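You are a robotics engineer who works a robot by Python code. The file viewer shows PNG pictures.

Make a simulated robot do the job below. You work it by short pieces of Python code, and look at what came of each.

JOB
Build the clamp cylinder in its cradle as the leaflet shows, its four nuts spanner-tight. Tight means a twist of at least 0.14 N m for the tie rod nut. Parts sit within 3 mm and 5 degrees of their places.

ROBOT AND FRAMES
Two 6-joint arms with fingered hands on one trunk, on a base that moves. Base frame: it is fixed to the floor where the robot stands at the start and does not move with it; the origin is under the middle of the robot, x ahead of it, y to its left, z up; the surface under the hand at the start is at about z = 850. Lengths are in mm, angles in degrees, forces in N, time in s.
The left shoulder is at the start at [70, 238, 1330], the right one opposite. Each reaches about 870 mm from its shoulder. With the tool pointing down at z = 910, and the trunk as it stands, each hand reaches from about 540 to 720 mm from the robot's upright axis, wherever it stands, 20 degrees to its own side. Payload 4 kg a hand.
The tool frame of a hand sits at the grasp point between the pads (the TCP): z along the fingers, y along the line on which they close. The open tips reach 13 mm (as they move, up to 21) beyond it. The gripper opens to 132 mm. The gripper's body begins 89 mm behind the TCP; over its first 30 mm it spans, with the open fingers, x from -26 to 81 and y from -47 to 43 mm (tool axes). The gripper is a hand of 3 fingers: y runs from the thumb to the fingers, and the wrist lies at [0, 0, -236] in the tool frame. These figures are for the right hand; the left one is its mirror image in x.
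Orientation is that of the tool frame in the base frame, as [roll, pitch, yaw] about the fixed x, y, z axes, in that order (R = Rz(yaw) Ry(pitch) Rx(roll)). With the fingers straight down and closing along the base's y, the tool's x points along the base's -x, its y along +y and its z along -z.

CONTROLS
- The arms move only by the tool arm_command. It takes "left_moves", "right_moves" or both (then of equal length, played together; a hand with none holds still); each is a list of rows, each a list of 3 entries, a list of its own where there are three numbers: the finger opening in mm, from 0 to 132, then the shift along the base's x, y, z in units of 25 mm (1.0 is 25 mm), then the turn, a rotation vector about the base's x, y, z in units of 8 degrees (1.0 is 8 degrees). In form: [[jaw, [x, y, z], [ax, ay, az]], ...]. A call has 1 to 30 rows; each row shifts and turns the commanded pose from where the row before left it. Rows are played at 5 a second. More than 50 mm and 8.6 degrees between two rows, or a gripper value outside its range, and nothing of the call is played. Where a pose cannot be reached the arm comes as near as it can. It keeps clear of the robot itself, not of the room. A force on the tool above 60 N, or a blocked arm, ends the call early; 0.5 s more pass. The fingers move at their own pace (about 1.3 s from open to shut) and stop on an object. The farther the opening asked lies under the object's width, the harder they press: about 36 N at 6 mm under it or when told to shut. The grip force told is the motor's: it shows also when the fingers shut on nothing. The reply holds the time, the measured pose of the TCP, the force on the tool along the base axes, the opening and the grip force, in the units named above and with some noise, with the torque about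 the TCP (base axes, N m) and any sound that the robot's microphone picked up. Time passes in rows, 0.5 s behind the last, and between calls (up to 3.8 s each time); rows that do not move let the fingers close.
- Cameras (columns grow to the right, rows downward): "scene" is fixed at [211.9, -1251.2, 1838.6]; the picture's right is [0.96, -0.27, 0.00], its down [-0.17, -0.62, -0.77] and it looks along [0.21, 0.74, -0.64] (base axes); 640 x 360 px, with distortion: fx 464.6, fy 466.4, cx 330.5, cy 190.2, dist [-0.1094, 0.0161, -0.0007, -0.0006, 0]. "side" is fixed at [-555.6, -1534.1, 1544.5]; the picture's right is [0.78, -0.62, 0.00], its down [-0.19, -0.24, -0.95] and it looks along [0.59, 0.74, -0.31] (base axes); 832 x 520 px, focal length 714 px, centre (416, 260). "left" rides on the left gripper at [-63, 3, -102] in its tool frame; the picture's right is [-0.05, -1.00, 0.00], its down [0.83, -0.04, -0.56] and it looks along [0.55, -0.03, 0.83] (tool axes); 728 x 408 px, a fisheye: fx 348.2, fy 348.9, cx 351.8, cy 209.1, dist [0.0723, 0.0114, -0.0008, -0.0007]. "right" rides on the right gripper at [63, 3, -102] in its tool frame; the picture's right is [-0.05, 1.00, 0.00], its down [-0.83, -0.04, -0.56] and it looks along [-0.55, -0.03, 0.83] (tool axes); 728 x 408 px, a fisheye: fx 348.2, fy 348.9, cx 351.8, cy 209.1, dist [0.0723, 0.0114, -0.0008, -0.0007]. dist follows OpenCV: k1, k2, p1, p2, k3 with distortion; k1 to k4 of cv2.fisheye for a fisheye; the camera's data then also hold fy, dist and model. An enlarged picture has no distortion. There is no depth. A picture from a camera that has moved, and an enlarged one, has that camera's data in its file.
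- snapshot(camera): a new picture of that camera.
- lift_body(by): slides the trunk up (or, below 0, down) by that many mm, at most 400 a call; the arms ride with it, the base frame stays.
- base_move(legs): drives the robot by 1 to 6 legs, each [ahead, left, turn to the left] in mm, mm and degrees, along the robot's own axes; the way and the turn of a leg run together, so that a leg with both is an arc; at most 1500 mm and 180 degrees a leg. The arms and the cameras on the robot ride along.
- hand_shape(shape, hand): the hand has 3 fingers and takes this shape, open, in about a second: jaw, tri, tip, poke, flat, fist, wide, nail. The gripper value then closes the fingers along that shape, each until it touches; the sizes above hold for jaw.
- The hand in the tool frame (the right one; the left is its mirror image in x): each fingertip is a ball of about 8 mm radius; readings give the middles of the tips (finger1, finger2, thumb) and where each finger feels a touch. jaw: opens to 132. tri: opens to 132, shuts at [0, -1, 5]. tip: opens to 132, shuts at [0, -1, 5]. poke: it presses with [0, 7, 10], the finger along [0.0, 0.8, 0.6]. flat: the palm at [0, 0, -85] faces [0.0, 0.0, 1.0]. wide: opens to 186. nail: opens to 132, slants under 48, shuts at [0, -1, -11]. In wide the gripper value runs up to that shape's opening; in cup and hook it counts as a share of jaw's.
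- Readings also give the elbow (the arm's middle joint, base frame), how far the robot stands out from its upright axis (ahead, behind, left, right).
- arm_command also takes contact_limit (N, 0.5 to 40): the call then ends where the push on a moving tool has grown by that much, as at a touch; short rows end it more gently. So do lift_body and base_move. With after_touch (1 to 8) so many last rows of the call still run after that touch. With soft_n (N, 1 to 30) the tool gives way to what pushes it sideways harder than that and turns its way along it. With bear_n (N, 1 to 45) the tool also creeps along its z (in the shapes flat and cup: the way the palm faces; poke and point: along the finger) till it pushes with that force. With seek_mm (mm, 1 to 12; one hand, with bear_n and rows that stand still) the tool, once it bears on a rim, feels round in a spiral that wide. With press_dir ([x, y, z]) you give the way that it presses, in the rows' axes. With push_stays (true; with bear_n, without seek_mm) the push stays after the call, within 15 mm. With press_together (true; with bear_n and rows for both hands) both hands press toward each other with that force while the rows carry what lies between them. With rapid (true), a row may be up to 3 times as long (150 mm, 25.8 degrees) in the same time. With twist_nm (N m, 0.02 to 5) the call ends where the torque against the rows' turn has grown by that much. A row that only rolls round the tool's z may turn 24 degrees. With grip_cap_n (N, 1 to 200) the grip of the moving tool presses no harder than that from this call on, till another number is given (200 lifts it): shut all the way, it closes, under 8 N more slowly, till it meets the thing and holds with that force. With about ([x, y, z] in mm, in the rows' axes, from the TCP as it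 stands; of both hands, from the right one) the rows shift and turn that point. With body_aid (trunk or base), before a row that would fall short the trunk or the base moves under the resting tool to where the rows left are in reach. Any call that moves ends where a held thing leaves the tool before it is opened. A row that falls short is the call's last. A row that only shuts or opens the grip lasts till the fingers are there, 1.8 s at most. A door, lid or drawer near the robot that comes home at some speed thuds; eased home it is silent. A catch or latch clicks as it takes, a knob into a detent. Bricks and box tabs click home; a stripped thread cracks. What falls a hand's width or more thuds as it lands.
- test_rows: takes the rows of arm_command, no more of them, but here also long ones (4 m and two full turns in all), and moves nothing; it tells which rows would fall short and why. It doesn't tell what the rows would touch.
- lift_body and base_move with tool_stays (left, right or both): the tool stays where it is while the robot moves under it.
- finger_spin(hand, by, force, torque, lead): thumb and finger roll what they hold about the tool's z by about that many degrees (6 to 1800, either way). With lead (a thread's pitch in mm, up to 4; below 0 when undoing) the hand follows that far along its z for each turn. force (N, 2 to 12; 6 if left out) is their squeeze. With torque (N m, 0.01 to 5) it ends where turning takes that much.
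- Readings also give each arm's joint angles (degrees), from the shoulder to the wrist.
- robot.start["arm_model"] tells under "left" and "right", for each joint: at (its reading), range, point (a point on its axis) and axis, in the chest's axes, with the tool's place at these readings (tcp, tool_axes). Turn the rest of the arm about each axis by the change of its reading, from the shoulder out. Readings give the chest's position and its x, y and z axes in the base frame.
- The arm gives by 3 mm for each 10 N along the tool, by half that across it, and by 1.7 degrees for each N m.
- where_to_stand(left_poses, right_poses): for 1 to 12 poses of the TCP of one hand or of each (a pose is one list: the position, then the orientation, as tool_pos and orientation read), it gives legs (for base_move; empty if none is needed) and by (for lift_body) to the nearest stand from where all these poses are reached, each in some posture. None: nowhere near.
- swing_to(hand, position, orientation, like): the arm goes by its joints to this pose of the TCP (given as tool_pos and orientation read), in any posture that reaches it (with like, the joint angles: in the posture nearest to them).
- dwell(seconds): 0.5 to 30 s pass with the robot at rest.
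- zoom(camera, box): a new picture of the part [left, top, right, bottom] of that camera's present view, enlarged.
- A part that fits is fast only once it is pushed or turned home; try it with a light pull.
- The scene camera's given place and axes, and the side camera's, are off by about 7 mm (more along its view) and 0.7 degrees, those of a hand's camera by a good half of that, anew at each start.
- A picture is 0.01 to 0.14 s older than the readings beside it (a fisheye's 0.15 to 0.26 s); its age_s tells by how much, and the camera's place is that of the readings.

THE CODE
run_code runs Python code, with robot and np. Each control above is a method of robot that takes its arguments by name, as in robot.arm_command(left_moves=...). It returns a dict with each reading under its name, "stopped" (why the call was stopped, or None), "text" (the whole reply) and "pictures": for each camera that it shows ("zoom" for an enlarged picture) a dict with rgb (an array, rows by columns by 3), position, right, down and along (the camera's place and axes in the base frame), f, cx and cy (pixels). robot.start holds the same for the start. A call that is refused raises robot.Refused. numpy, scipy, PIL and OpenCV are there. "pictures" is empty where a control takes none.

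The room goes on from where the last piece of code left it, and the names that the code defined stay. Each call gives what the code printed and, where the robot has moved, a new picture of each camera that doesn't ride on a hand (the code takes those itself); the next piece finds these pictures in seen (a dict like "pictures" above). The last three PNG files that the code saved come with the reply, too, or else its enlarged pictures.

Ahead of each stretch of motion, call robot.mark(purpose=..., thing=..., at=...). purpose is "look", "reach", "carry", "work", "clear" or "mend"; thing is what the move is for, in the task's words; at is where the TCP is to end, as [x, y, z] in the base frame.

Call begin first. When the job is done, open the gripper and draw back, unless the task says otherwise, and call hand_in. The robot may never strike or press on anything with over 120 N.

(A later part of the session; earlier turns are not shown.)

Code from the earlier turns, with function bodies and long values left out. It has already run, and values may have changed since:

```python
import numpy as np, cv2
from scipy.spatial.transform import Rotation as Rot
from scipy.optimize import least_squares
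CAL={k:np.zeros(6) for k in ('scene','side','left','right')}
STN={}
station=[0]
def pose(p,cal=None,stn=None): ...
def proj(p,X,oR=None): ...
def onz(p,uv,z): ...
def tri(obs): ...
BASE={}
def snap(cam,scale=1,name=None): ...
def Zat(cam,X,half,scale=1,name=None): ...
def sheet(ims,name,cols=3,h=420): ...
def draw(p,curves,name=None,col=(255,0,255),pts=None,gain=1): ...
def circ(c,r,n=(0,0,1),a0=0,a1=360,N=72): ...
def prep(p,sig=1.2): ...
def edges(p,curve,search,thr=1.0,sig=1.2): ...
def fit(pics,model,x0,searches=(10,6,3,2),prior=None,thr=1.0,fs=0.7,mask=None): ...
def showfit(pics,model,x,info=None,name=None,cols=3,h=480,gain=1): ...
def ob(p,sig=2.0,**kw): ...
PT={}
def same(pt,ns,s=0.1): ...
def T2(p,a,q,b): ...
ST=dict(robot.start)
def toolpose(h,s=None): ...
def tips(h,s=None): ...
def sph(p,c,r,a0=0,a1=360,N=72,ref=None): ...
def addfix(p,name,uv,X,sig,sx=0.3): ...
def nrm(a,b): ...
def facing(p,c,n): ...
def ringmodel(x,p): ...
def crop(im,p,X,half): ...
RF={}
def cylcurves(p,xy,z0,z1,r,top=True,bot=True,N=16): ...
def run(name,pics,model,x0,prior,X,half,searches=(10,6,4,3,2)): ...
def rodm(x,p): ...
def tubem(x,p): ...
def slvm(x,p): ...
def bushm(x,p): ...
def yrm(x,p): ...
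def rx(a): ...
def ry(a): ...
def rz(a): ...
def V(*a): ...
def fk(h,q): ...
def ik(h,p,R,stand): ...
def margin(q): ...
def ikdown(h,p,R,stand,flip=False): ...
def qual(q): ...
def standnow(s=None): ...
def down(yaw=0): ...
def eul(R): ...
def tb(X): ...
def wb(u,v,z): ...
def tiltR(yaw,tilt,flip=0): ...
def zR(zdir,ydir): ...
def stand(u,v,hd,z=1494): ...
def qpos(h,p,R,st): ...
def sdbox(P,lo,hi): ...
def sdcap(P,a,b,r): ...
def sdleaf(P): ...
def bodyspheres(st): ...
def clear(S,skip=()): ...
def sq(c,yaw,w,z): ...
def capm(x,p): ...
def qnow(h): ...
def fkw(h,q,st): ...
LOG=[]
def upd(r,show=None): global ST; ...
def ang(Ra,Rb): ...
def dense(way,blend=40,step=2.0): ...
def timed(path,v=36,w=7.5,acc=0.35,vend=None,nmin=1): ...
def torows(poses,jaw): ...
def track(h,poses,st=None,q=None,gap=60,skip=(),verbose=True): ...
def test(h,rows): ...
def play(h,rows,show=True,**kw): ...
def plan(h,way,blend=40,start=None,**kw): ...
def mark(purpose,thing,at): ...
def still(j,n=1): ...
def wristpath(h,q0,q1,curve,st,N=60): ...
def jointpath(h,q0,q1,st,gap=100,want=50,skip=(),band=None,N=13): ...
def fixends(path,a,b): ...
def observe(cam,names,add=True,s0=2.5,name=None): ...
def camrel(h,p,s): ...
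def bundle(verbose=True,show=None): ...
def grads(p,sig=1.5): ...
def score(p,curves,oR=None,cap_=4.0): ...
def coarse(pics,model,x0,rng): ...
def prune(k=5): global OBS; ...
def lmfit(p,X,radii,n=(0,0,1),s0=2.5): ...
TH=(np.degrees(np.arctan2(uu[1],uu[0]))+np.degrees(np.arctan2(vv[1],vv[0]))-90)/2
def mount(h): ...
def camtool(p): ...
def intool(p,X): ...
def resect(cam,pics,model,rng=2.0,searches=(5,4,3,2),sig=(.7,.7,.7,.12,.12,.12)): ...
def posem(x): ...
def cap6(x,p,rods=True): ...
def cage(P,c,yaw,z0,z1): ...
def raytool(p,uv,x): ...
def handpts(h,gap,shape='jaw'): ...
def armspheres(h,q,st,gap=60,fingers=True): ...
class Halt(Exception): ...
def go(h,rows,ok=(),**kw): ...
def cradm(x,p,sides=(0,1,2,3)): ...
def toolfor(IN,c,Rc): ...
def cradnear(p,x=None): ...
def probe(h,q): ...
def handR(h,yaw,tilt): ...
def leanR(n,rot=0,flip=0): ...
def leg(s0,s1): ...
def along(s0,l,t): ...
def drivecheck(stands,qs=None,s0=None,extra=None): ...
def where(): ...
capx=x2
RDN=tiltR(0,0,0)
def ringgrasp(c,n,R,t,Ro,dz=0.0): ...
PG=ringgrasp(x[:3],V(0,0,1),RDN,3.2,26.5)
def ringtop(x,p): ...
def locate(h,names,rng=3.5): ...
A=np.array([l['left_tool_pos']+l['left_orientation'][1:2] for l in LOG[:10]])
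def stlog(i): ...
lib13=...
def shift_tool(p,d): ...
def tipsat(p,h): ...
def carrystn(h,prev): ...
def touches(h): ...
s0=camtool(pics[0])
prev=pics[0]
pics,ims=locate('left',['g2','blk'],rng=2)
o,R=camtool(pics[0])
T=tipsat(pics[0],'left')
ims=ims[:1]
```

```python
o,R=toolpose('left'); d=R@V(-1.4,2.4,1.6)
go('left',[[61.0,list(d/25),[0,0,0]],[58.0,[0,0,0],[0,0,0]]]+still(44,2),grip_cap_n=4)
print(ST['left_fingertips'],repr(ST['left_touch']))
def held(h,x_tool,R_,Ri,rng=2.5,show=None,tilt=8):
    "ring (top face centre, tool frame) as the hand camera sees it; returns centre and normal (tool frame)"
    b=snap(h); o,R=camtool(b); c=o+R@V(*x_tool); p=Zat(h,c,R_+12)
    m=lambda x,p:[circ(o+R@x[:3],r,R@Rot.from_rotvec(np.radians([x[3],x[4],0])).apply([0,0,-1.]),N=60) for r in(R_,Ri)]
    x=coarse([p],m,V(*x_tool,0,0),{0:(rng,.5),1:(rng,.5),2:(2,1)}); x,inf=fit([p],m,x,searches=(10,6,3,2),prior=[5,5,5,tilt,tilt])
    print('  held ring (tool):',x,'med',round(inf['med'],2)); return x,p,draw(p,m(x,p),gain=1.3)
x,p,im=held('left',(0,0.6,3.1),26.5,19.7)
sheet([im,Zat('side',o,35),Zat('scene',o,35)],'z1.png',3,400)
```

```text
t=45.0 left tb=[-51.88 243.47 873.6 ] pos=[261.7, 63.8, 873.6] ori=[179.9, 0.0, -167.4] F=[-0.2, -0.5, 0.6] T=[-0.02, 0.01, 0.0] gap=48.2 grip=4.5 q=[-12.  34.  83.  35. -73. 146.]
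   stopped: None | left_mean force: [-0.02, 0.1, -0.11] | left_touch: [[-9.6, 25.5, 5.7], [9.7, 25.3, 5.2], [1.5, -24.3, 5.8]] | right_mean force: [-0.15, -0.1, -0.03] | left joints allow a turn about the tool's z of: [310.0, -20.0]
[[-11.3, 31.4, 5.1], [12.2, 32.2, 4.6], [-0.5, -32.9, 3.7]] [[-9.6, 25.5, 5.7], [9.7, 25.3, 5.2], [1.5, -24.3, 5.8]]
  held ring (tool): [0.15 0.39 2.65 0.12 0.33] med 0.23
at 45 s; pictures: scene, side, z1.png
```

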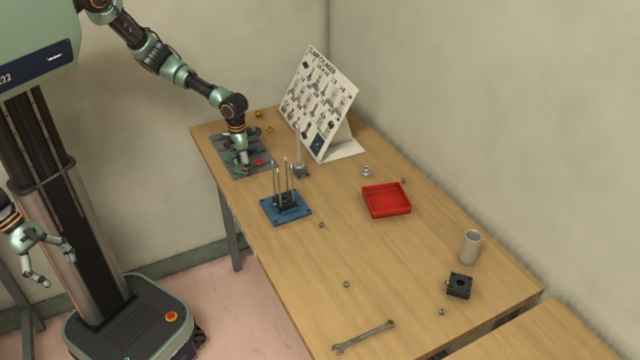

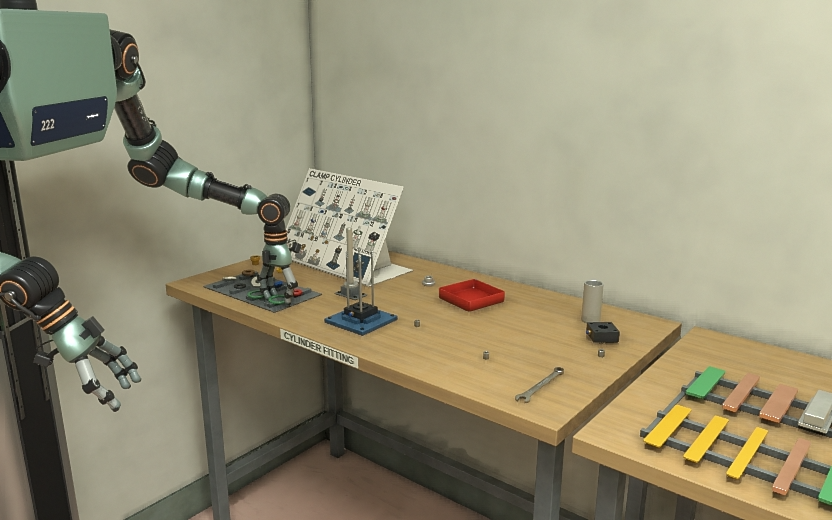

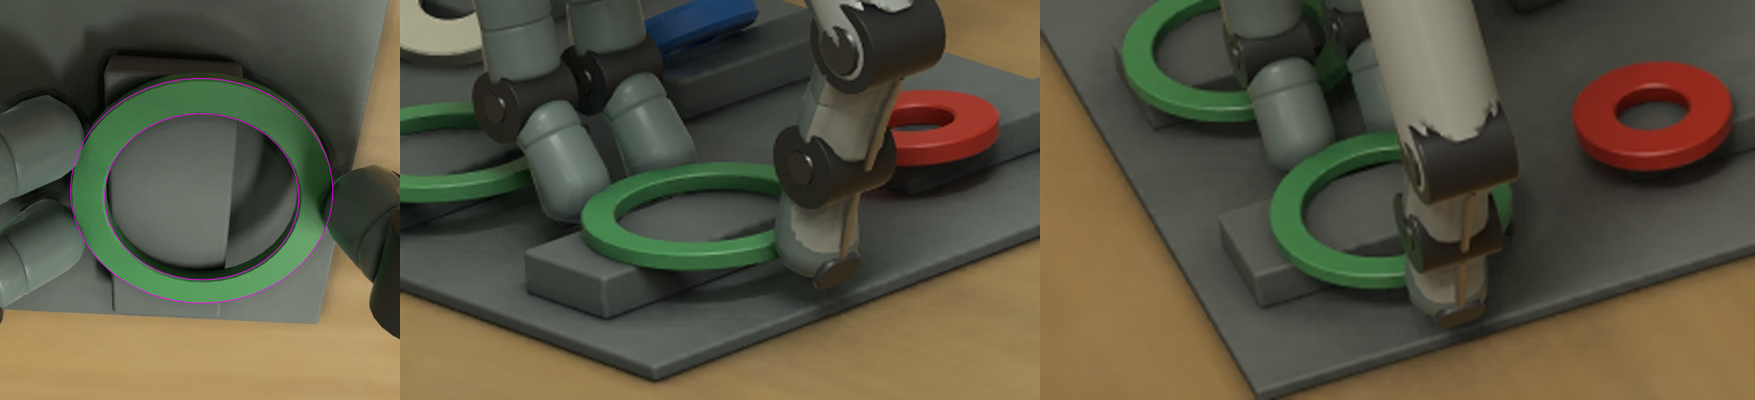

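```python
AX=capx[:2].copy(); ZC=capx[2]+25; ZT=PT['tNL'][2]-853.6+capx[2]; print(ZC,ZT)
TCH=[ST['left_touch']]
o,R=camtool(p)
goal=V(*AX,ZT+22)-RDN@V(0.1,0.6,0)
ps=plan('left',[(o+V(0,0,50),RDN),(goal+rz(TH)@V(-10,70,22),RDN),(goal,RDN)],start=(o,R),blend=[45,40]); track('left',ps)
mark('carry','green gasket',V(*AX,955))
go('left',torows(ps,44),grip_cap_n=6); TCH.append(ST['left_touch'])
snap('left',1.5,'z1.png');
```

```text
891.1532494384686 1036.8294288042985
  12 rows; q min [ -14.   18.   68.   15. -108.  143.] max [ 34.  41.  94.  40. -73. 152.] end [  34.   18.   68.   15. -102.  143.] margin 7.1 max step 7.8 clear (16, 'cage/finger')
t=46.8 left tb=[-33.33 171.45 993.1 ] pos=[295.4, -2.5, 993.1] ori=[-179.9, 0.0, -167.8] F=[0.4, -1.0, 0.0] T=[-0.01, -0.01, 0.01] gap=42.9 grip=0.0 q=[ -1.  38.  95.  38. -93. 152.]
   stopped: stopped in row 7 (left hand): the held thing left the tool; the commanded pose is now the measured one | left joints allow a turn about the tool's z of: [320.0, -20.0] | heard: thud | stopped in row 7 (left hand): the held thing left the tool; the commanded pose is now the measured one
Traceback (most recent call last):
  File "code63", line 8, in <module>
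    go('left',torows(ps,44),grip_cap_n=6); TCH.append(ST['left_touch'])
    ~~^^^^^^^^^^^^^^^^^^^^^^^^^^^^^^^^^^^
Halt: stopped in row 7 (left hand): the held thing left the tool; the commanded pose is now the measured one
at 47 s; pictures: scene, side
```

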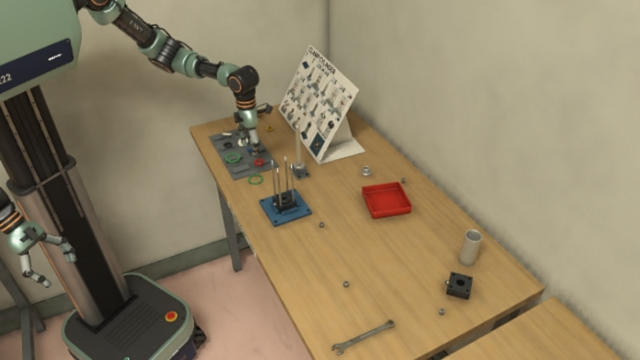

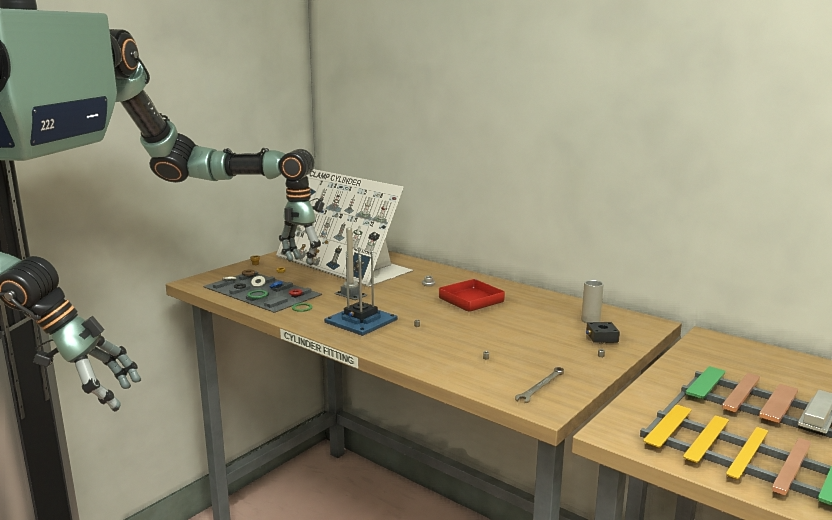

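```python
for c in('scene','side'): snap(c)
X,e=tri([(BASE['scene'],(255.5,180)),(BASE['side'],(302,307))]); print(X,e,tb(X))
X=onz(BASE['side'],(302.5,307.5),856.8)
P=[Zat('scene',X,35),Zat('side',X,35)]; x0=V(*X,0,0,26.5,19.7,3.2)
x0=coarse(P,ringmodel,x0,{0:(6,1),1:(6,1)}); x,inf=fit(P,ringmodel,x0,searches=(4,3,2),prior=[2,2,1,1,1,.1,.1,.1]); print(x,inf['med'],tb(x[:3])); RF['g2']=x
ims=showfit(P,ringmodel,x)
p=Zat('side',RF['red'][:3]*.5+RF['w1'][:3]*.5,75); ims.append(draw(p,sum([ringtop(RF[n],p) for n in('red','g1','blk','w1','blue')],[])))
sheet(ims,'z1.png',3,380)
```

```text
[294.14   3.54 857.27] [1.27 1.27] [-33.25 177.62 857.27]
[295.57   7.19 857.38   0.32   0.08  26.44  19.61   3.5 ] 0.26218535680355703 [-31.06 180.87 857.38]
at 47 s; pictures: z1.png
```

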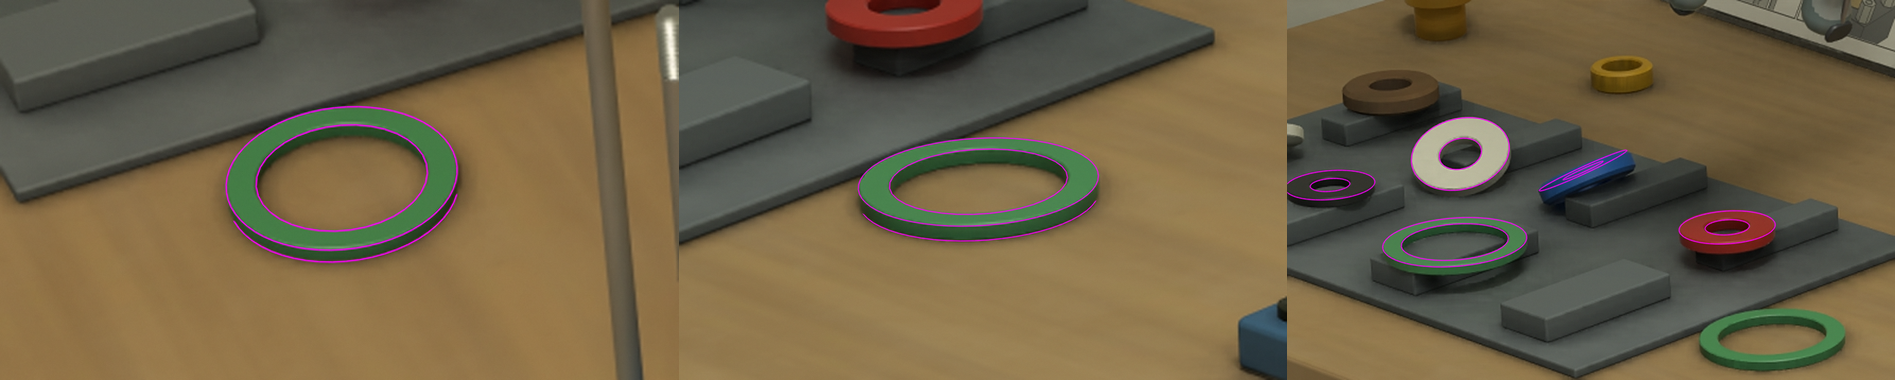

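```python
mark('mend','green gasket',RF['g2'][:3])
upd(robot.hand_shape(shape='nail',hand='left'),['left']); print(ST['left_fingertips'])
RG=tiltR(-90,0,0); pre=V(*RF['g2'][:2],885)
ps=plan('left',[(pre,RG)]); track('left',ps)
go('left',torows(ps,[100,54,54]),grip_cap_n=5); print(ST['left_fingertips'])
p=snap('left',1.5,'z1.png'); o,R=toolpose('left')
sheet([Zat('side',o+V(0,0,15),40),Zat('scene',o+V(0,0,15),40)],'z2.png',2,500)
```

```text
t=47.7 left tb=[-33.35 169.51 992.1 ] pos=[295.8, -4.4, 992.1] ori=[180.0, 0.0, -167.8] F=[0.7, 0.0, -0.7] T=[0.03, 0.01, 0.01] gap=131.4 grip=0.0 q=[ -1.  38.  95.  38. -93. 152.]
[[-11.6, 73.1, 6.6], [11.3, 71.4, 5.7], [-0.3, -72.8, 6.2]]
  15 rows; q min [ -1.  29.  75.  29. -92.  52.] max [  1.  37.  94.  37. -78. 152.] end [  1.  29.  75.  29. -78.  52.] margin 20.3 max step 7.8 clear (62, 'cage/cam')
t=51.1 left tb=[-30.92 181.87 884.4 ] pos=[295.5, 8.2, 884.4] ori=[-179.9, 0.3, 102.3] F=[0.2, -0.7, -0.4] T=[-0.02, 0.04, -0.02] gap=53.8 grip=0.0 q=[  0.  29.  76.  30. -78.  52.]
   stopped: None | left joints allow a turn about the tool's z of: [220.0, -120.0]
[[-12.0, 35.0, -7.0], [11.7, 34.4, -6.9], [0.6, -35.7, -8.6]]
at 51 s; pictures: scene, side, z1.png, z2.png
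```

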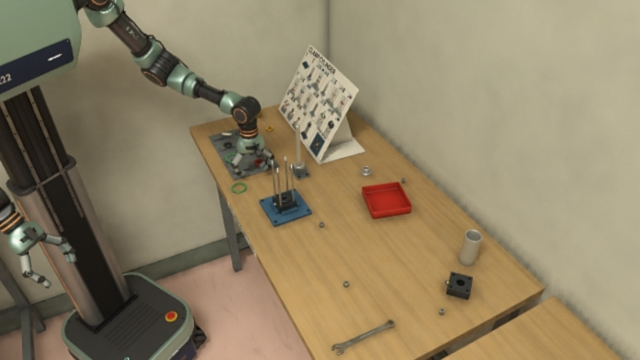

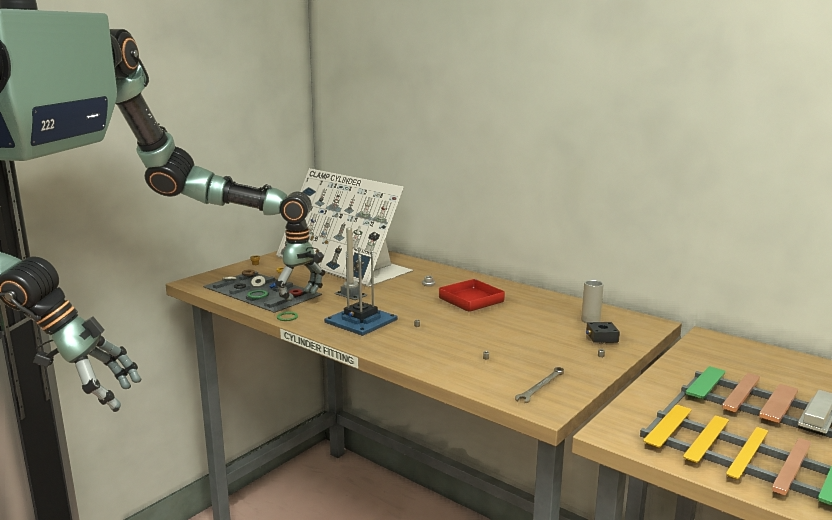

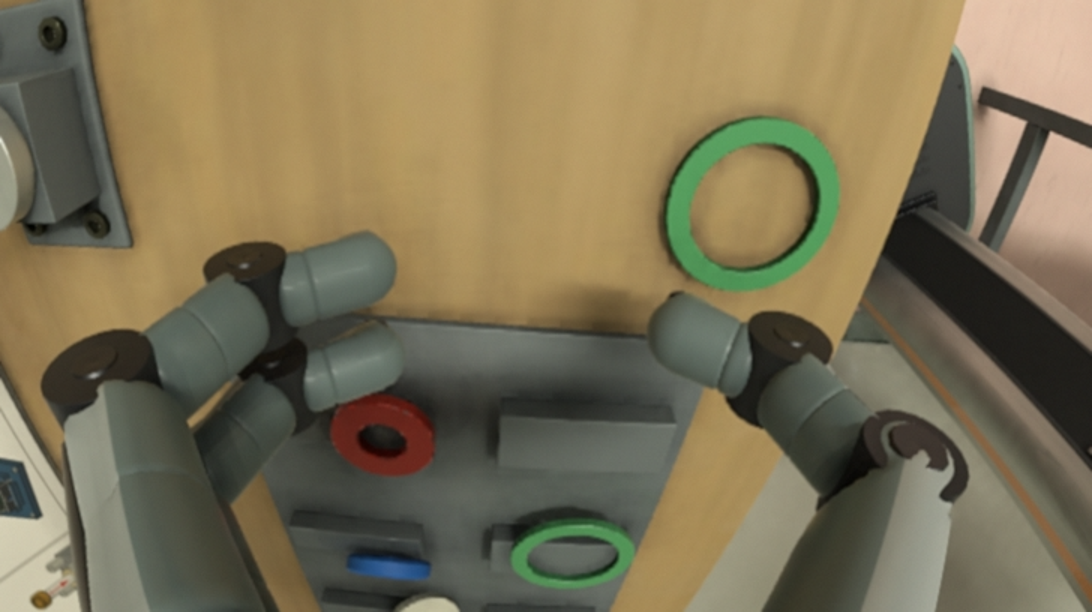

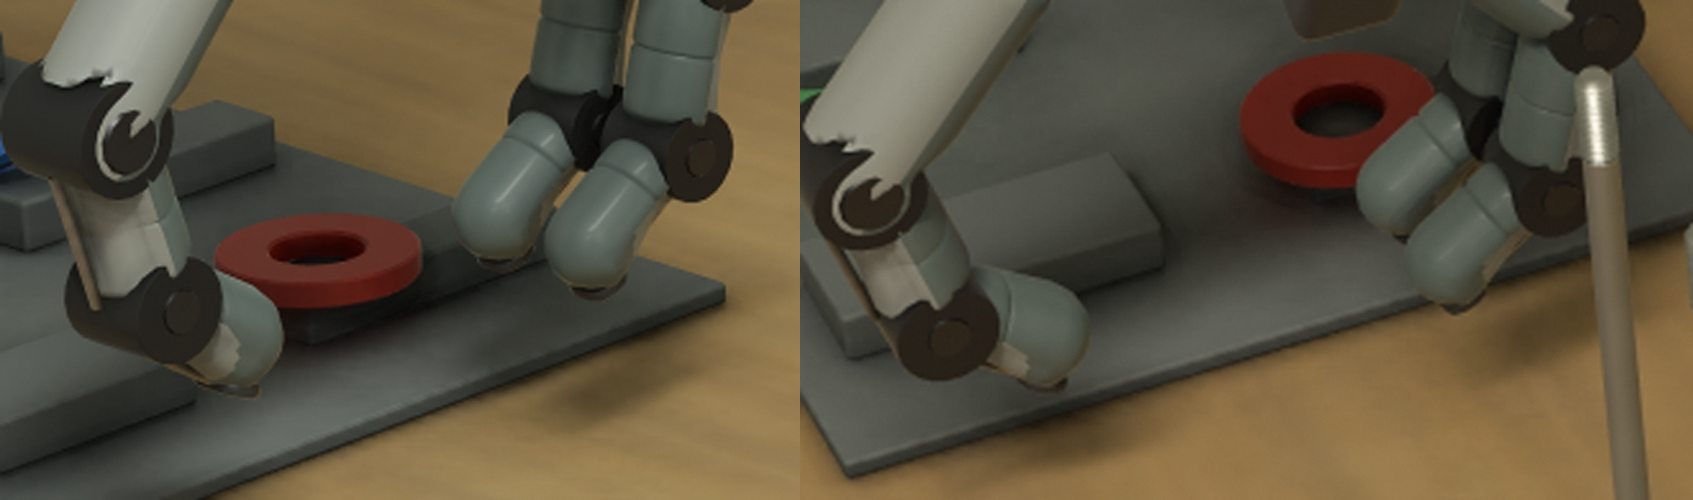

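```python
for c in('scene','side'): snap(c)
X=onz(BASE['side'],(288,316.5),857)
P=[Zat('scene',X,35),Zat('side',X,35)]; x0=V(*X,0,0,26.5,19.7,3.2)
x0=coarse(P,ringmodel,x0,{0:(6,1),1:(6,1)}); x,inf=fit(P,ringmodel,x0,searches=(4,3,2),prior=[2,2,1,1,1,.1,.1,.1]); print(x,inf['med'],tb(x[:3])); RF['g2']=x
pics,ims=locate('left',['g2','red','g1'])
o,R=camtool(pics[0]); T=tipsat(pics[0],'left')
for c in('side','scene'): p=Zat(c,o+V(0,0,5),32); ims.append(draw(p,[sph(p,t,8) for t in T],gain=1.3))
sheet(ims[:3],'z1.png',3,300); sheet(ims[3:],'z2.png',2,520)
```

```text
[235.04 -24.11 857.47   0.28   0.05  26.44  19.61   3.54] 0.3347696022771764 [-96.93 163.42 857.47]
  station [ 4.76  1.56 -1.3  -0.4  -0.57 -0.17] med 0.78
  tool by camera [291.62   8.79 885.05] [179.48  -0.29 102.22] reading [295.5, 8.2, 884.4]
at 51 s; pictures: z1.png, z2.png
```

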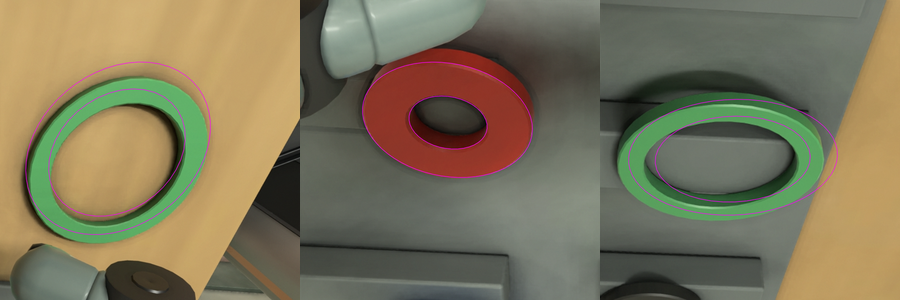

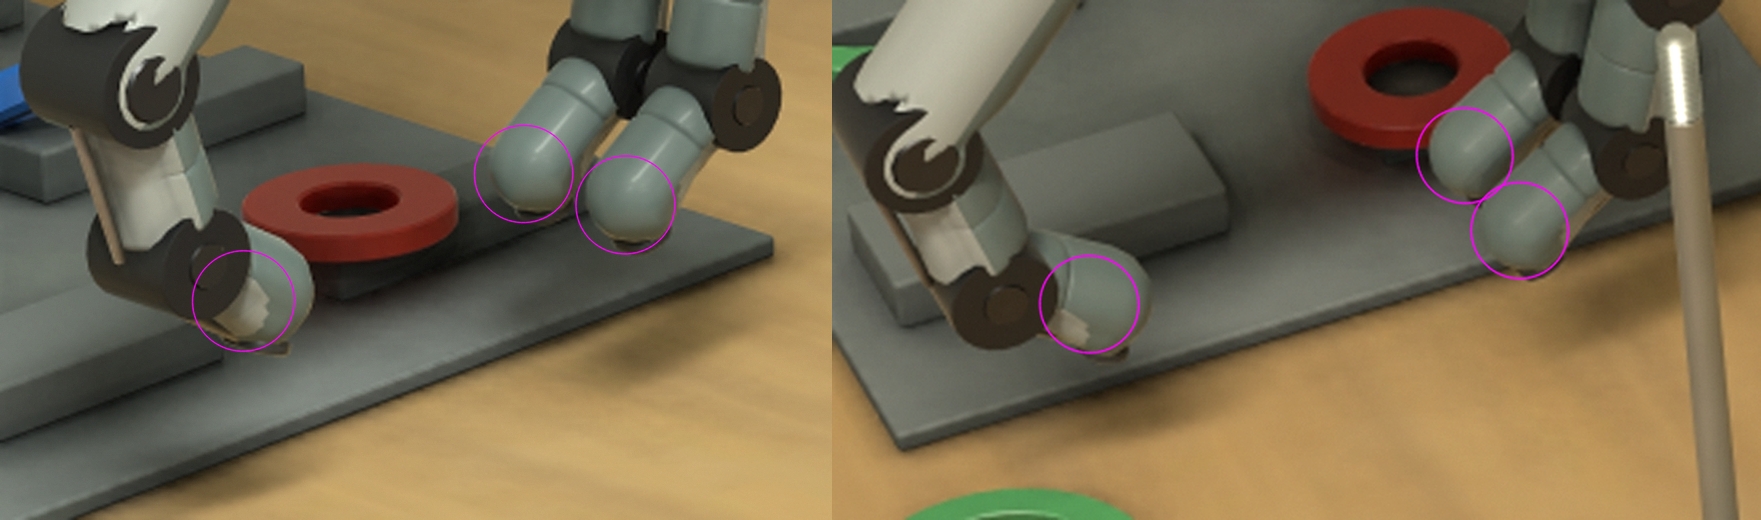

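```python
def locate(h,names,s0=6,extra=()):
    key=(h,station[0]); pics=[Zat(h,RF[n][:3],RF[n][5]+12) for n in names]; mp={id(p):n for p,n in zip(pics,names)}; ob_=[]
    for p,n in zip(pics,names):
        x=RF[n]; Y,inf,cv,ppm=lmfit(p,x[:3],x[5:7],nrm(x[3],x[4]),s0=s0); ob_.append((p,x[:3],proj(p,Y)[0],ppm))
    sig=np.array((2,2,2,.25,.25,.25))
    sol=least_squares(lambda s:np.concatenate([(proj(p,X,pose(p,None,{key:s}))[0]-uv)/(0.3*ppm) for p,X,uv,ppm in ob_]+[s/sig]),np.zeros(6),loss='soft_l1'); STN[key]=sol.x
    print('  points',sol.x,np.round(sol.fun[:-6],1))
    resect(h,pics,lambda p:ringtop(RF[mp[id(p)]],p),rng=0,searches=(8,5,3,2),sig=sig)
    o,R=camtool(pics[0]); print('  tool by camera',o,np.round(eul(R),2),'reading',ST[h+'_tool_pos'],ST[h+'_orientation'])
    return pics,[draw(p,ringtop(RF[mp[id(p)]],p),gain=1.3) for p in pics]
STN.pop(('left',station[0]))
pics,ims=locate('left',['g2','red','g1'])
o,R=camtool(pics[0]); T=tipsat(pics[0],'left')
for c in('side','scene'): p=Zat(c,o+V(0,0,5),32); ims.append(draw(p,[sph(p,t,8) for t in T],gain=1.3))
sheet(ims[:3],'z1.png',3,300); sheet(ims[3:],'z2.png',2,420)
```

```text
points [ 2.7   0.93 -2.13 -0.2   0.02 -1.14] [-0.1 -4.1  1.7  1.2 -0.8  0.1]
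  station [ 0.29  1.69 -3.8   0.12  0.73 -1.58] med 0.54
  tool by camera [293.99   7.17 886.63] [179.77   0.24 104.11] reading [295.5, 8.2, 884.4] [-179.9, 0.3, 102.3]
at 51 s; pictures: z1.png, z2.png
```

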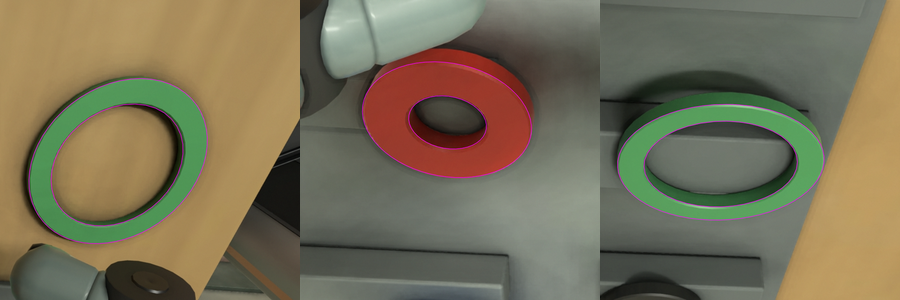

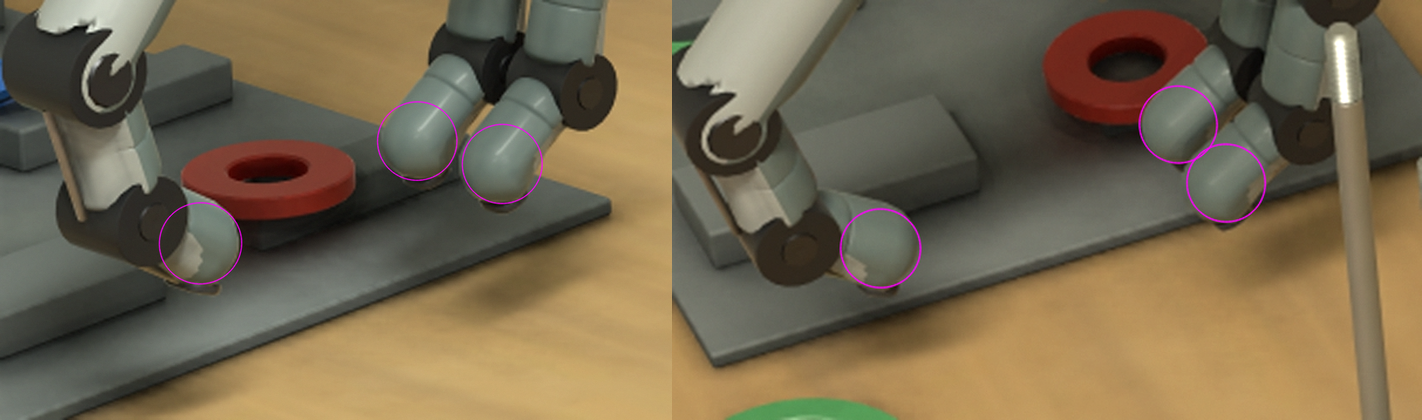

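```python
s0=camtool(pics[0]); RG=tiltR(-90,0,0)
PG=V(*RF['g2'][:2],864)-RG@V(0,0.6,0)
ps=plan('left',[(PG+V(8,4,12),RG),(PG,RG)],start=s0,v=20); 
go('left',torows(ps,53)); print(ST['left_fingertips'])
x,p,im=held('left',(0,0.6,6.6),26.5,19.7,rng=4,tilt=0.5)
o,R=camtool(p)
sheet([im,Zat('side',o,35),Zat('scene',o,35)],'z1.png',3,380)
```

```text
t=52.7 left tb=[-96.6  166.53 862.  ] pos=[234.7, -21.0, 862.0] ori=[180.0, -0.1, 100.9] F=[0.0, 1.1, 0.0] T=[0.02, -0.02, -0.03] gap=53.5 grip=0.0 q=[ -4.  21.  81.  21. -78.  55.]
   stopped: None | left joints allow a turn about the tool's z of: [220.0, -110.0]
[[-11.4, 34.0, -7.8], [11.7, 34.4, -6.9], [0.6, -35.7, -8.6]]
  held ring (tool): [-2.9   0.93  5.39  0.23  0.11] med 0.27
at 53 s; pictures: scene, side, z1.png
```

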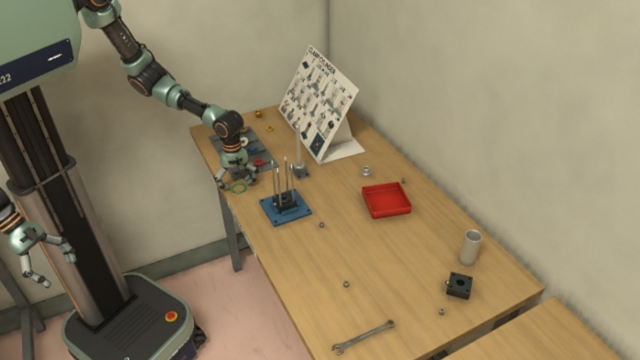

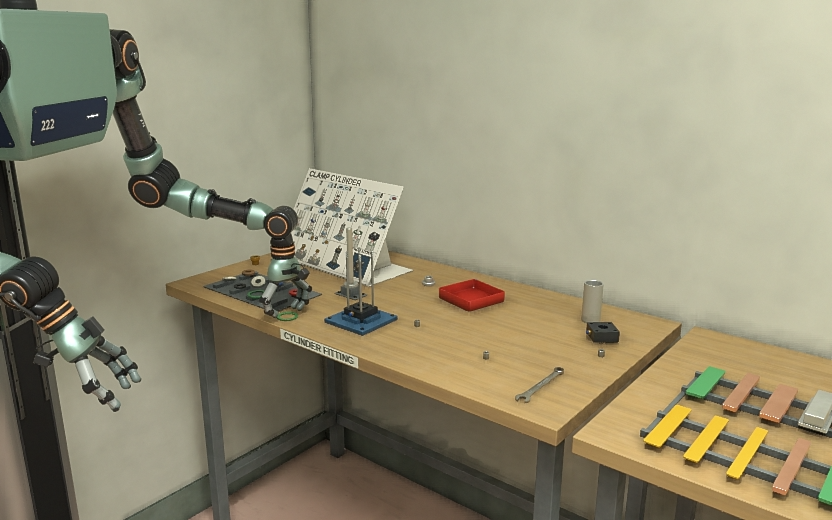

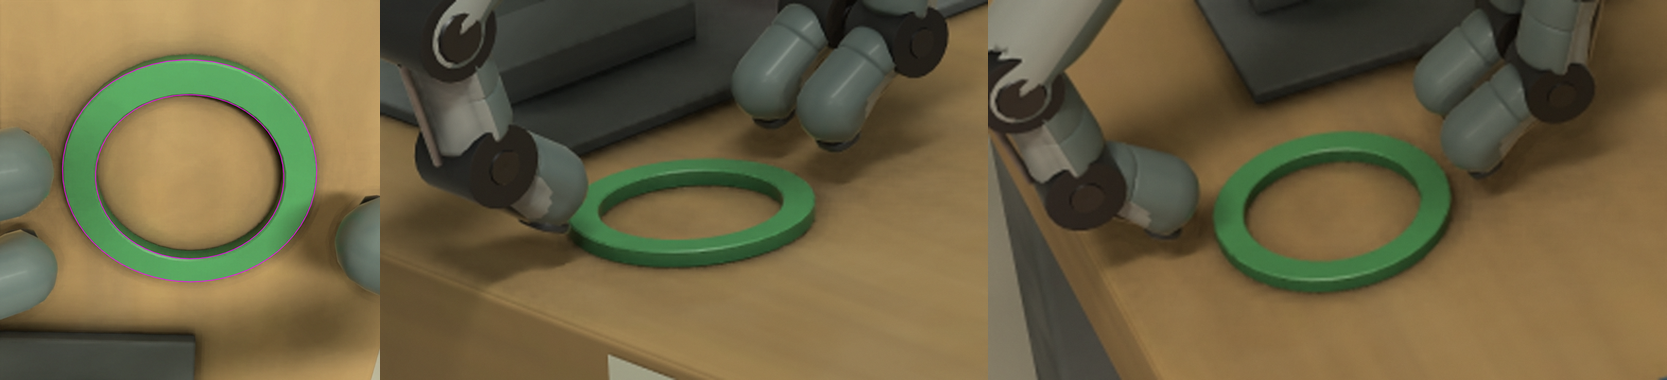

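```python
o,R=toolpose('left'); d=R@V(-2.8,0.2,3.0)
go('left',[[53.0,list(d/25),[0,0,0]]]+still(53,1))
go('left',still(53,5),bear_n=3)
print(ST['left_fingertips'])
x,p,im0=held('left',(0,0.6,0),26.5,19.7,rng=3,tilt=0.5)
go('left',still(36,5),bear_n=3,grip_cap_n=5)
print(ST['left_fingertips'])
x,p,im=held('left',(0,0.6,0),26.5,19.7,rng=3)
o,R=camtool(p)
sheet([im0,im,Zat('side',o,30),Zat('scene',o,30)],'z1.png',2,420)
```

```text
t=53.8 left tb=[-97.2  162.87 858.3 ] pos=[234.9, -24.7, 858.3] ori=[180.0, -0.1, 100.9] F=[0.5, -0.6, 0.3] T=[0.01, 0.01, 0.02] gap=53.5 grip=0.0 q=[ -3.  20.  80.  20. -78.  54.]
   stopped: None | left joints allow a turn about the tool's z of: [220.0, -110.0]
t=55.2 left tb=[-96.42 163.62 852.8 ] pos=[235.5, -23.8, 852.8] ori=[180.0, -0.1, 100.9] F=[-0.3, 0.5, 0.1] T=[0.01, 0.0, 0.01] gap=53.5 grip=0.1 q=[ -3.  20.  79.  20. -77.  54.]
   stopped: None | left_mean force: [-0.06, -0.13, -0.11] | right_mean force: [-0.19, 0.08, -0.01] | left joints allow a turn about the tool's z of: [220.0, -110.0]
[[-11.4, 34.0, -7.8], [11.7, 34.4, -6.9], [0.6, -35.7, -8.6]]
  held ring (tool): [ 0.21  1.17 -2.69  0.21  0.16] med 0.25
t=57.3 left tb=[-98.39 162.11 851.3 ] pos=[233.9, -25.7, 851.3] ori=[179.9, -0.1, 100.9] F=[-1.1, 0.2, 3.6] T=[0.02, -0.04, 0.04] gap=35.6 grip=0.0 q=[ -3.  20.  78.  20. -76.  54.]
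   stopped: None | left_mean force: [-0.46, -0.06, 1.92] | left_touch: [[-13.2, 20.9, -3.1], [12.8, 21.5, -3.3], [-0.9, -21.0, -3.7]] | right_mean force: [0.02, -0.12, -0.09] | left joints allow a turn about the tool's z of: [220.0, -110.0]
[[-12.0, 26.3, -11.2], [12.3, 25.9, -11.1], [0.2, -27.0, -12.0]]
  held ring (tool): [ 1.38  2.39 -2.18  0.53 -2.71] med 0.33
at 57 s; pictures: scene, side, z1.png
```

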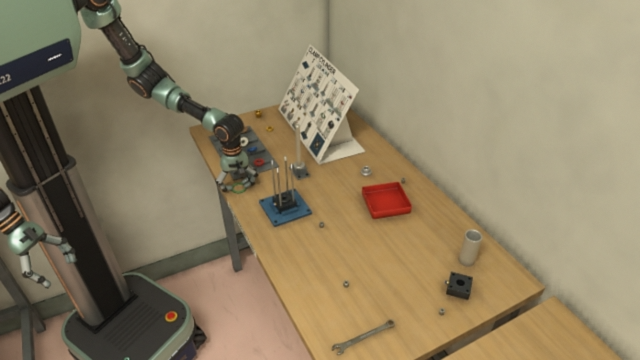

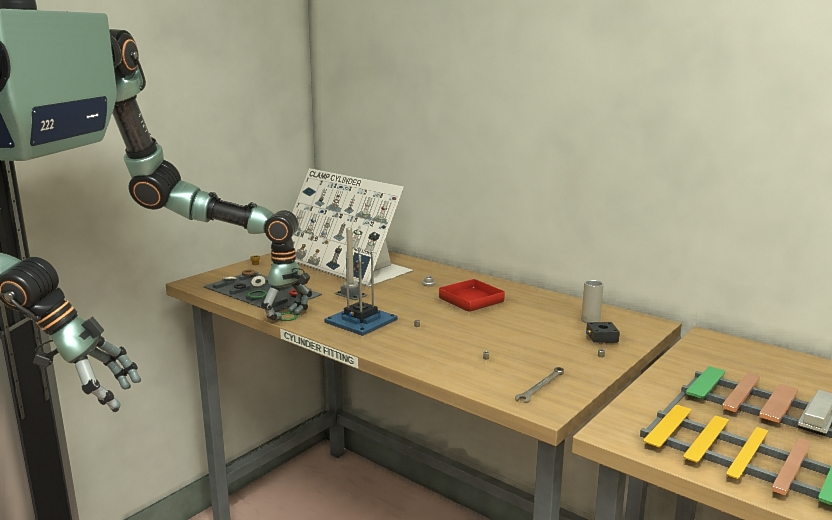

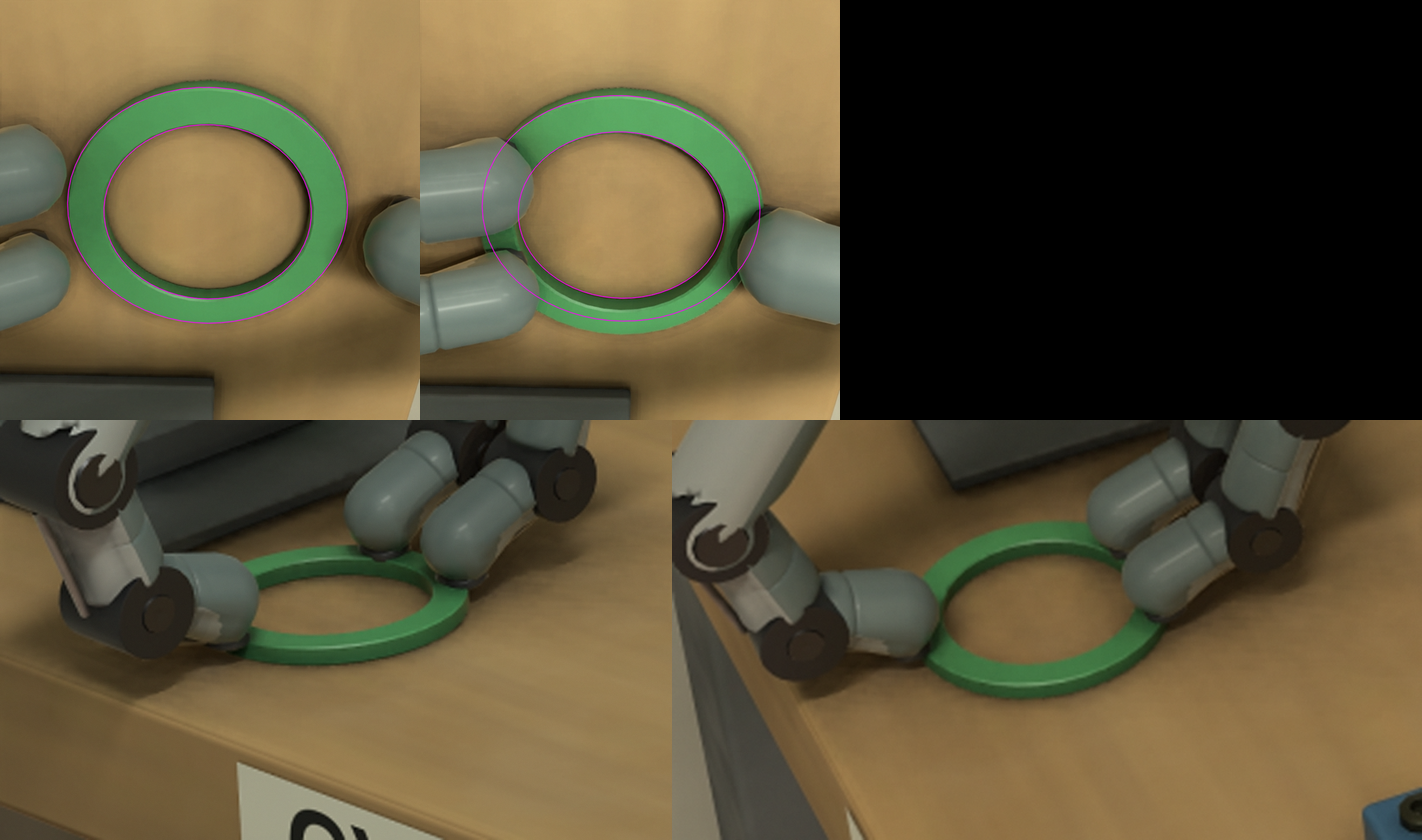

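```python
go('left',[[36.0,[0,0,1.5/25],[0,0,0]]]+still(48.5,2))
print(ST['left_fingertips'])
x,p,im0=held('left',(0,1,-2.5),26.5,19.7,rng=3,tilt=0.3)
o,R=camtool(p)
sheet([im0,Zat('side',o,28),Zat('scene',o,28)],'z1.png',3,380)
```

```text
t=58.8 left tb=[-97.97 162.64 853.3 ] pos=[234.2, -25.1, 853.3] ori=[179.6, -0.1, 100.9] F=[0.4, 0.5, 3.6] T=[0.02, -0.09, 0.01] gap=49.2 grip=0.0 q=[ -3.  20.  79.  20. -76.  54.]
   stopped: None | left_mean force: [-0.39, 0.19, 3.15] | left_touch: [[-9.8, 30.9, -1.9], [11.2, 31.2, -1.7], -] | right_mean force: [0.0, -0.18, -0.08] | left joints allow a turn about the tool's z of: [220.0, -110.0]
[[-12.6, 33.9, -10.6], [12.2, 34.3, -10.5], [0.0, -33.5, -11.7]]
  held ring (tool): [-1.29  1.89 -1.51  1.62  0.04] med 0.69
at 60 s; pictures: scene, side, z1.png
```

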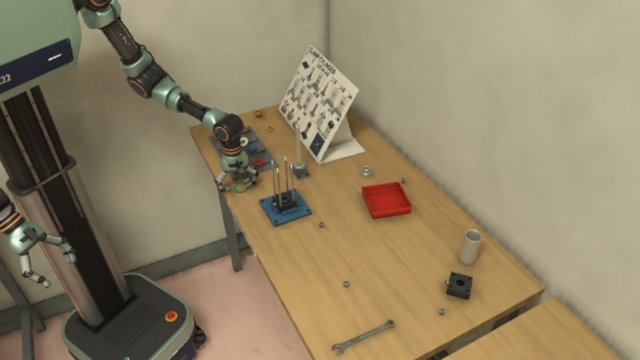

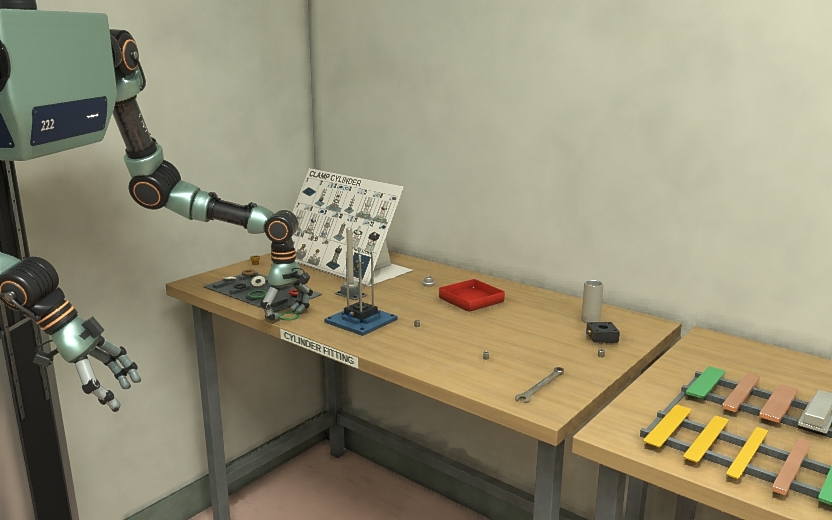

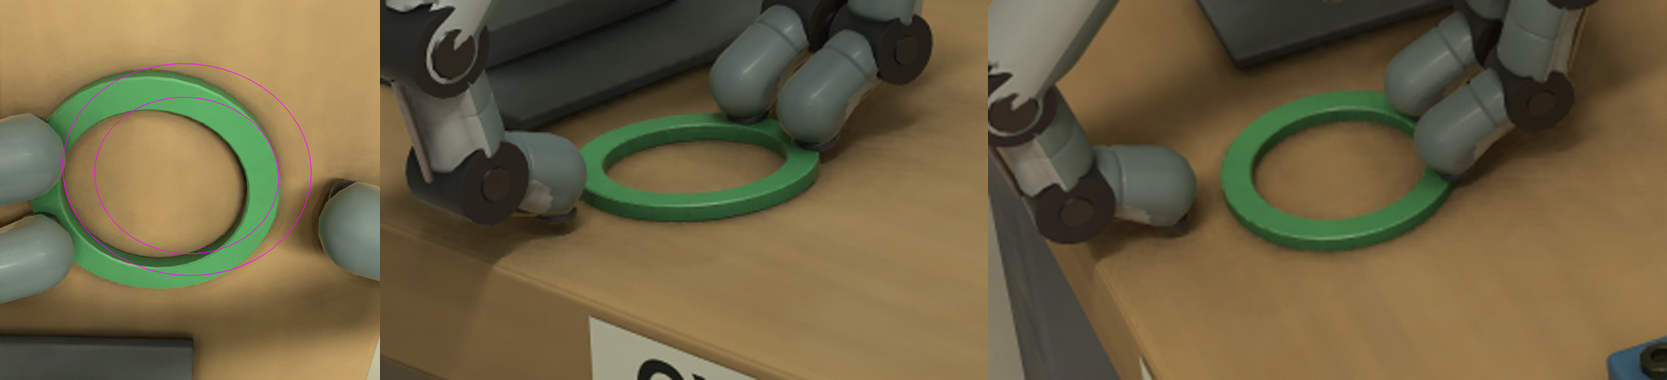

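```python
x,p,im0=held('left',(0,8.5,-1.7),26.5,19.7,rng=3,tilt=0.3)
o,R=camtool(p)
R2=R@rx(-1.0)   # thumb side down
print((R2@V(0,-33,0))[2]-(R@V(0,-33,0))[2])
ps=plan('left',[(o+V(0,0,3.5),R),(o+R@V(x[0],x[1]-0.3,0)+V(0,0,3.0),R2)],start=(o,R),v=5,blend=1)
go('left',torows(ps,48.5))
print(ST['left_fingertips'])
x,p,im0=held('left',(0,0.3,1),26.5,19.7,rng=4,tilt=1)
o,R=camtool(p)
sheet([im0,Zat('side',o,28),Zat('scene',o,28)],'z1.png',3,380)
```

```text
held ring (tool): [ 0.25  8.22 -4.98  0.22  0.12] med 0.26
-0.5759038903748875
t=61.2 left tb=[-89.07 162.61 853.6 ] pos=[242.9, -23.2, 853.6] ori=[179.4, -0.3, 100.9] F=[0.6, -0.2, -0.1] T=[-0.03, -0.01, -0.03] gap=49.1 grip=0.0 q=[ -2.  20.  78.  20. -76.  54.]
   stopped: None | left joints allow a turn about the tool's z of: [220.0, -110.0]
[[-11.9, 32.2, -11.1], [11.4, 32.3, -9.9], [0.0, -33.5, -11.7]]
  held ring (tool): [ 0.71  2.34 -1.81  0.68  1.7 ] med 0.53
at 61 s; pictures: scene, side, z1.png
```

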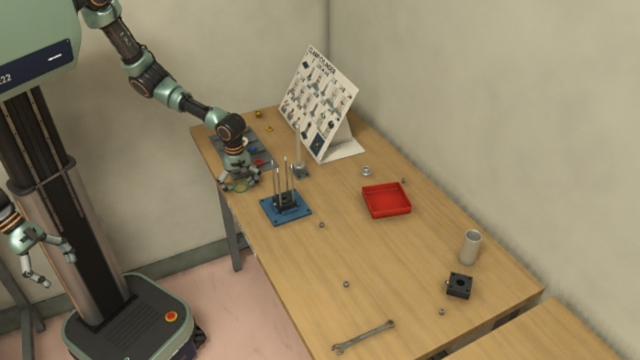

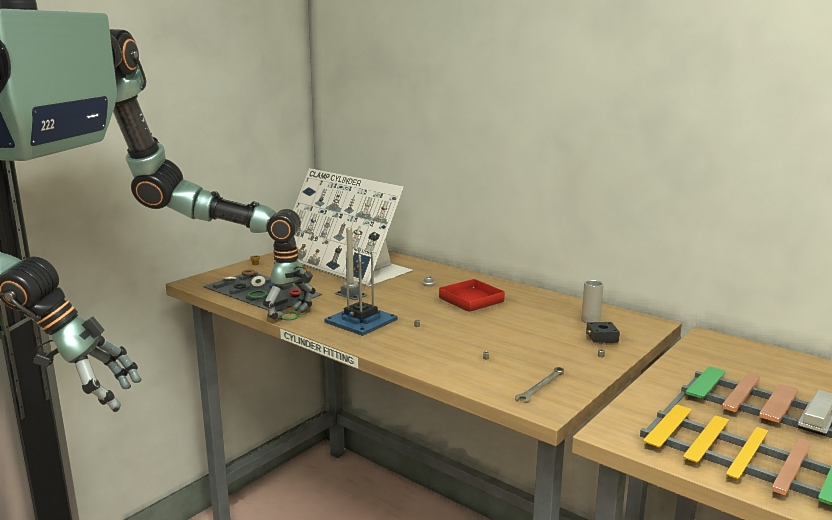

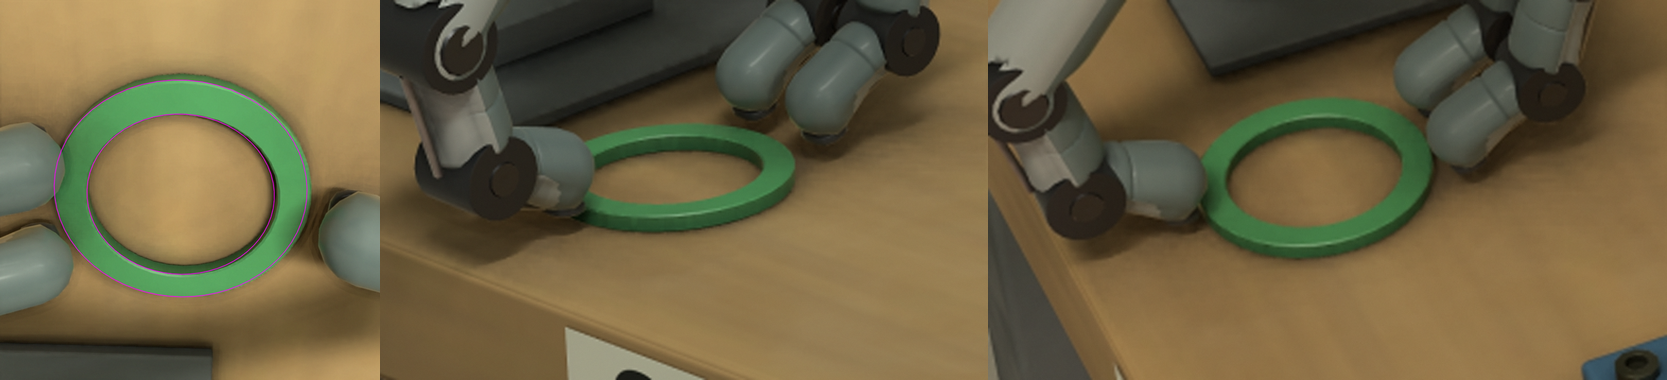

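```python
o,R=toolpose('left'); d=R@V(0.4,2.0,0)
go('left',[[48.5,list(d/25),[0,0,0]],[48.5,[0,0,-2.0/25],[0,0,0]]])
go('left',still(48.5,5),bear_n=3)
print(ST['left_fingertips'])
x,p,im0=held('left',(0,0.3,-5),26.5,19.7,rng=3,tilt=0.5)
o,R=camtool(p)
sheet([im0,Zat('side',o,28),Zat('scene',o,28)],'z1.png',3,380)
```

```text
t=62.1 left tb=[-87.29 161.39 852.9 ] pos=[244.9, -24.0, 852.9] ori=[179.3, -0.3, 100.9] F=[0.6, -0.4, 0.5] T=[0.0, 0.01, 0.01] gap=49.1 grip=0.1 q=[ -2.  20.  77.  20. -76.  54.]
   stopped: None | left joints allow a turn about the tool's z of: [220.0, -110.0]
t=63.3 left tb=[-87.81 162.74 851.9 ] pos=[244.1, -22.8, 851.9] ori=[179.5, -0.3, 100.9] F=[-1.1, 0.7, 4.0] T=[-0.03, 0.13, 0.0] gap=48.7 grip=0.1 q=[ -2.  20.  77.  20. -76.  53.]
   stopped: None | left_mean force: [-0.04, 0.23, 2.55] | left_touch: [-, -, [2.3, -26.9, -3.0]] | right_mean force: [0.13, -0.05, -0.15] | left joints allow a turn about the tool's z of: [220.0, -110.0]
[[-11.9, 32.2, -11.1], [11.4, 32.3, -9.9], [0.0, -33.5, -11.7]]
  held ring (tool): [-0.33 -1.68 -6.01  0.44 -0.08] med 0.29
at 63 s; pictures: scene, side, z1.png
```

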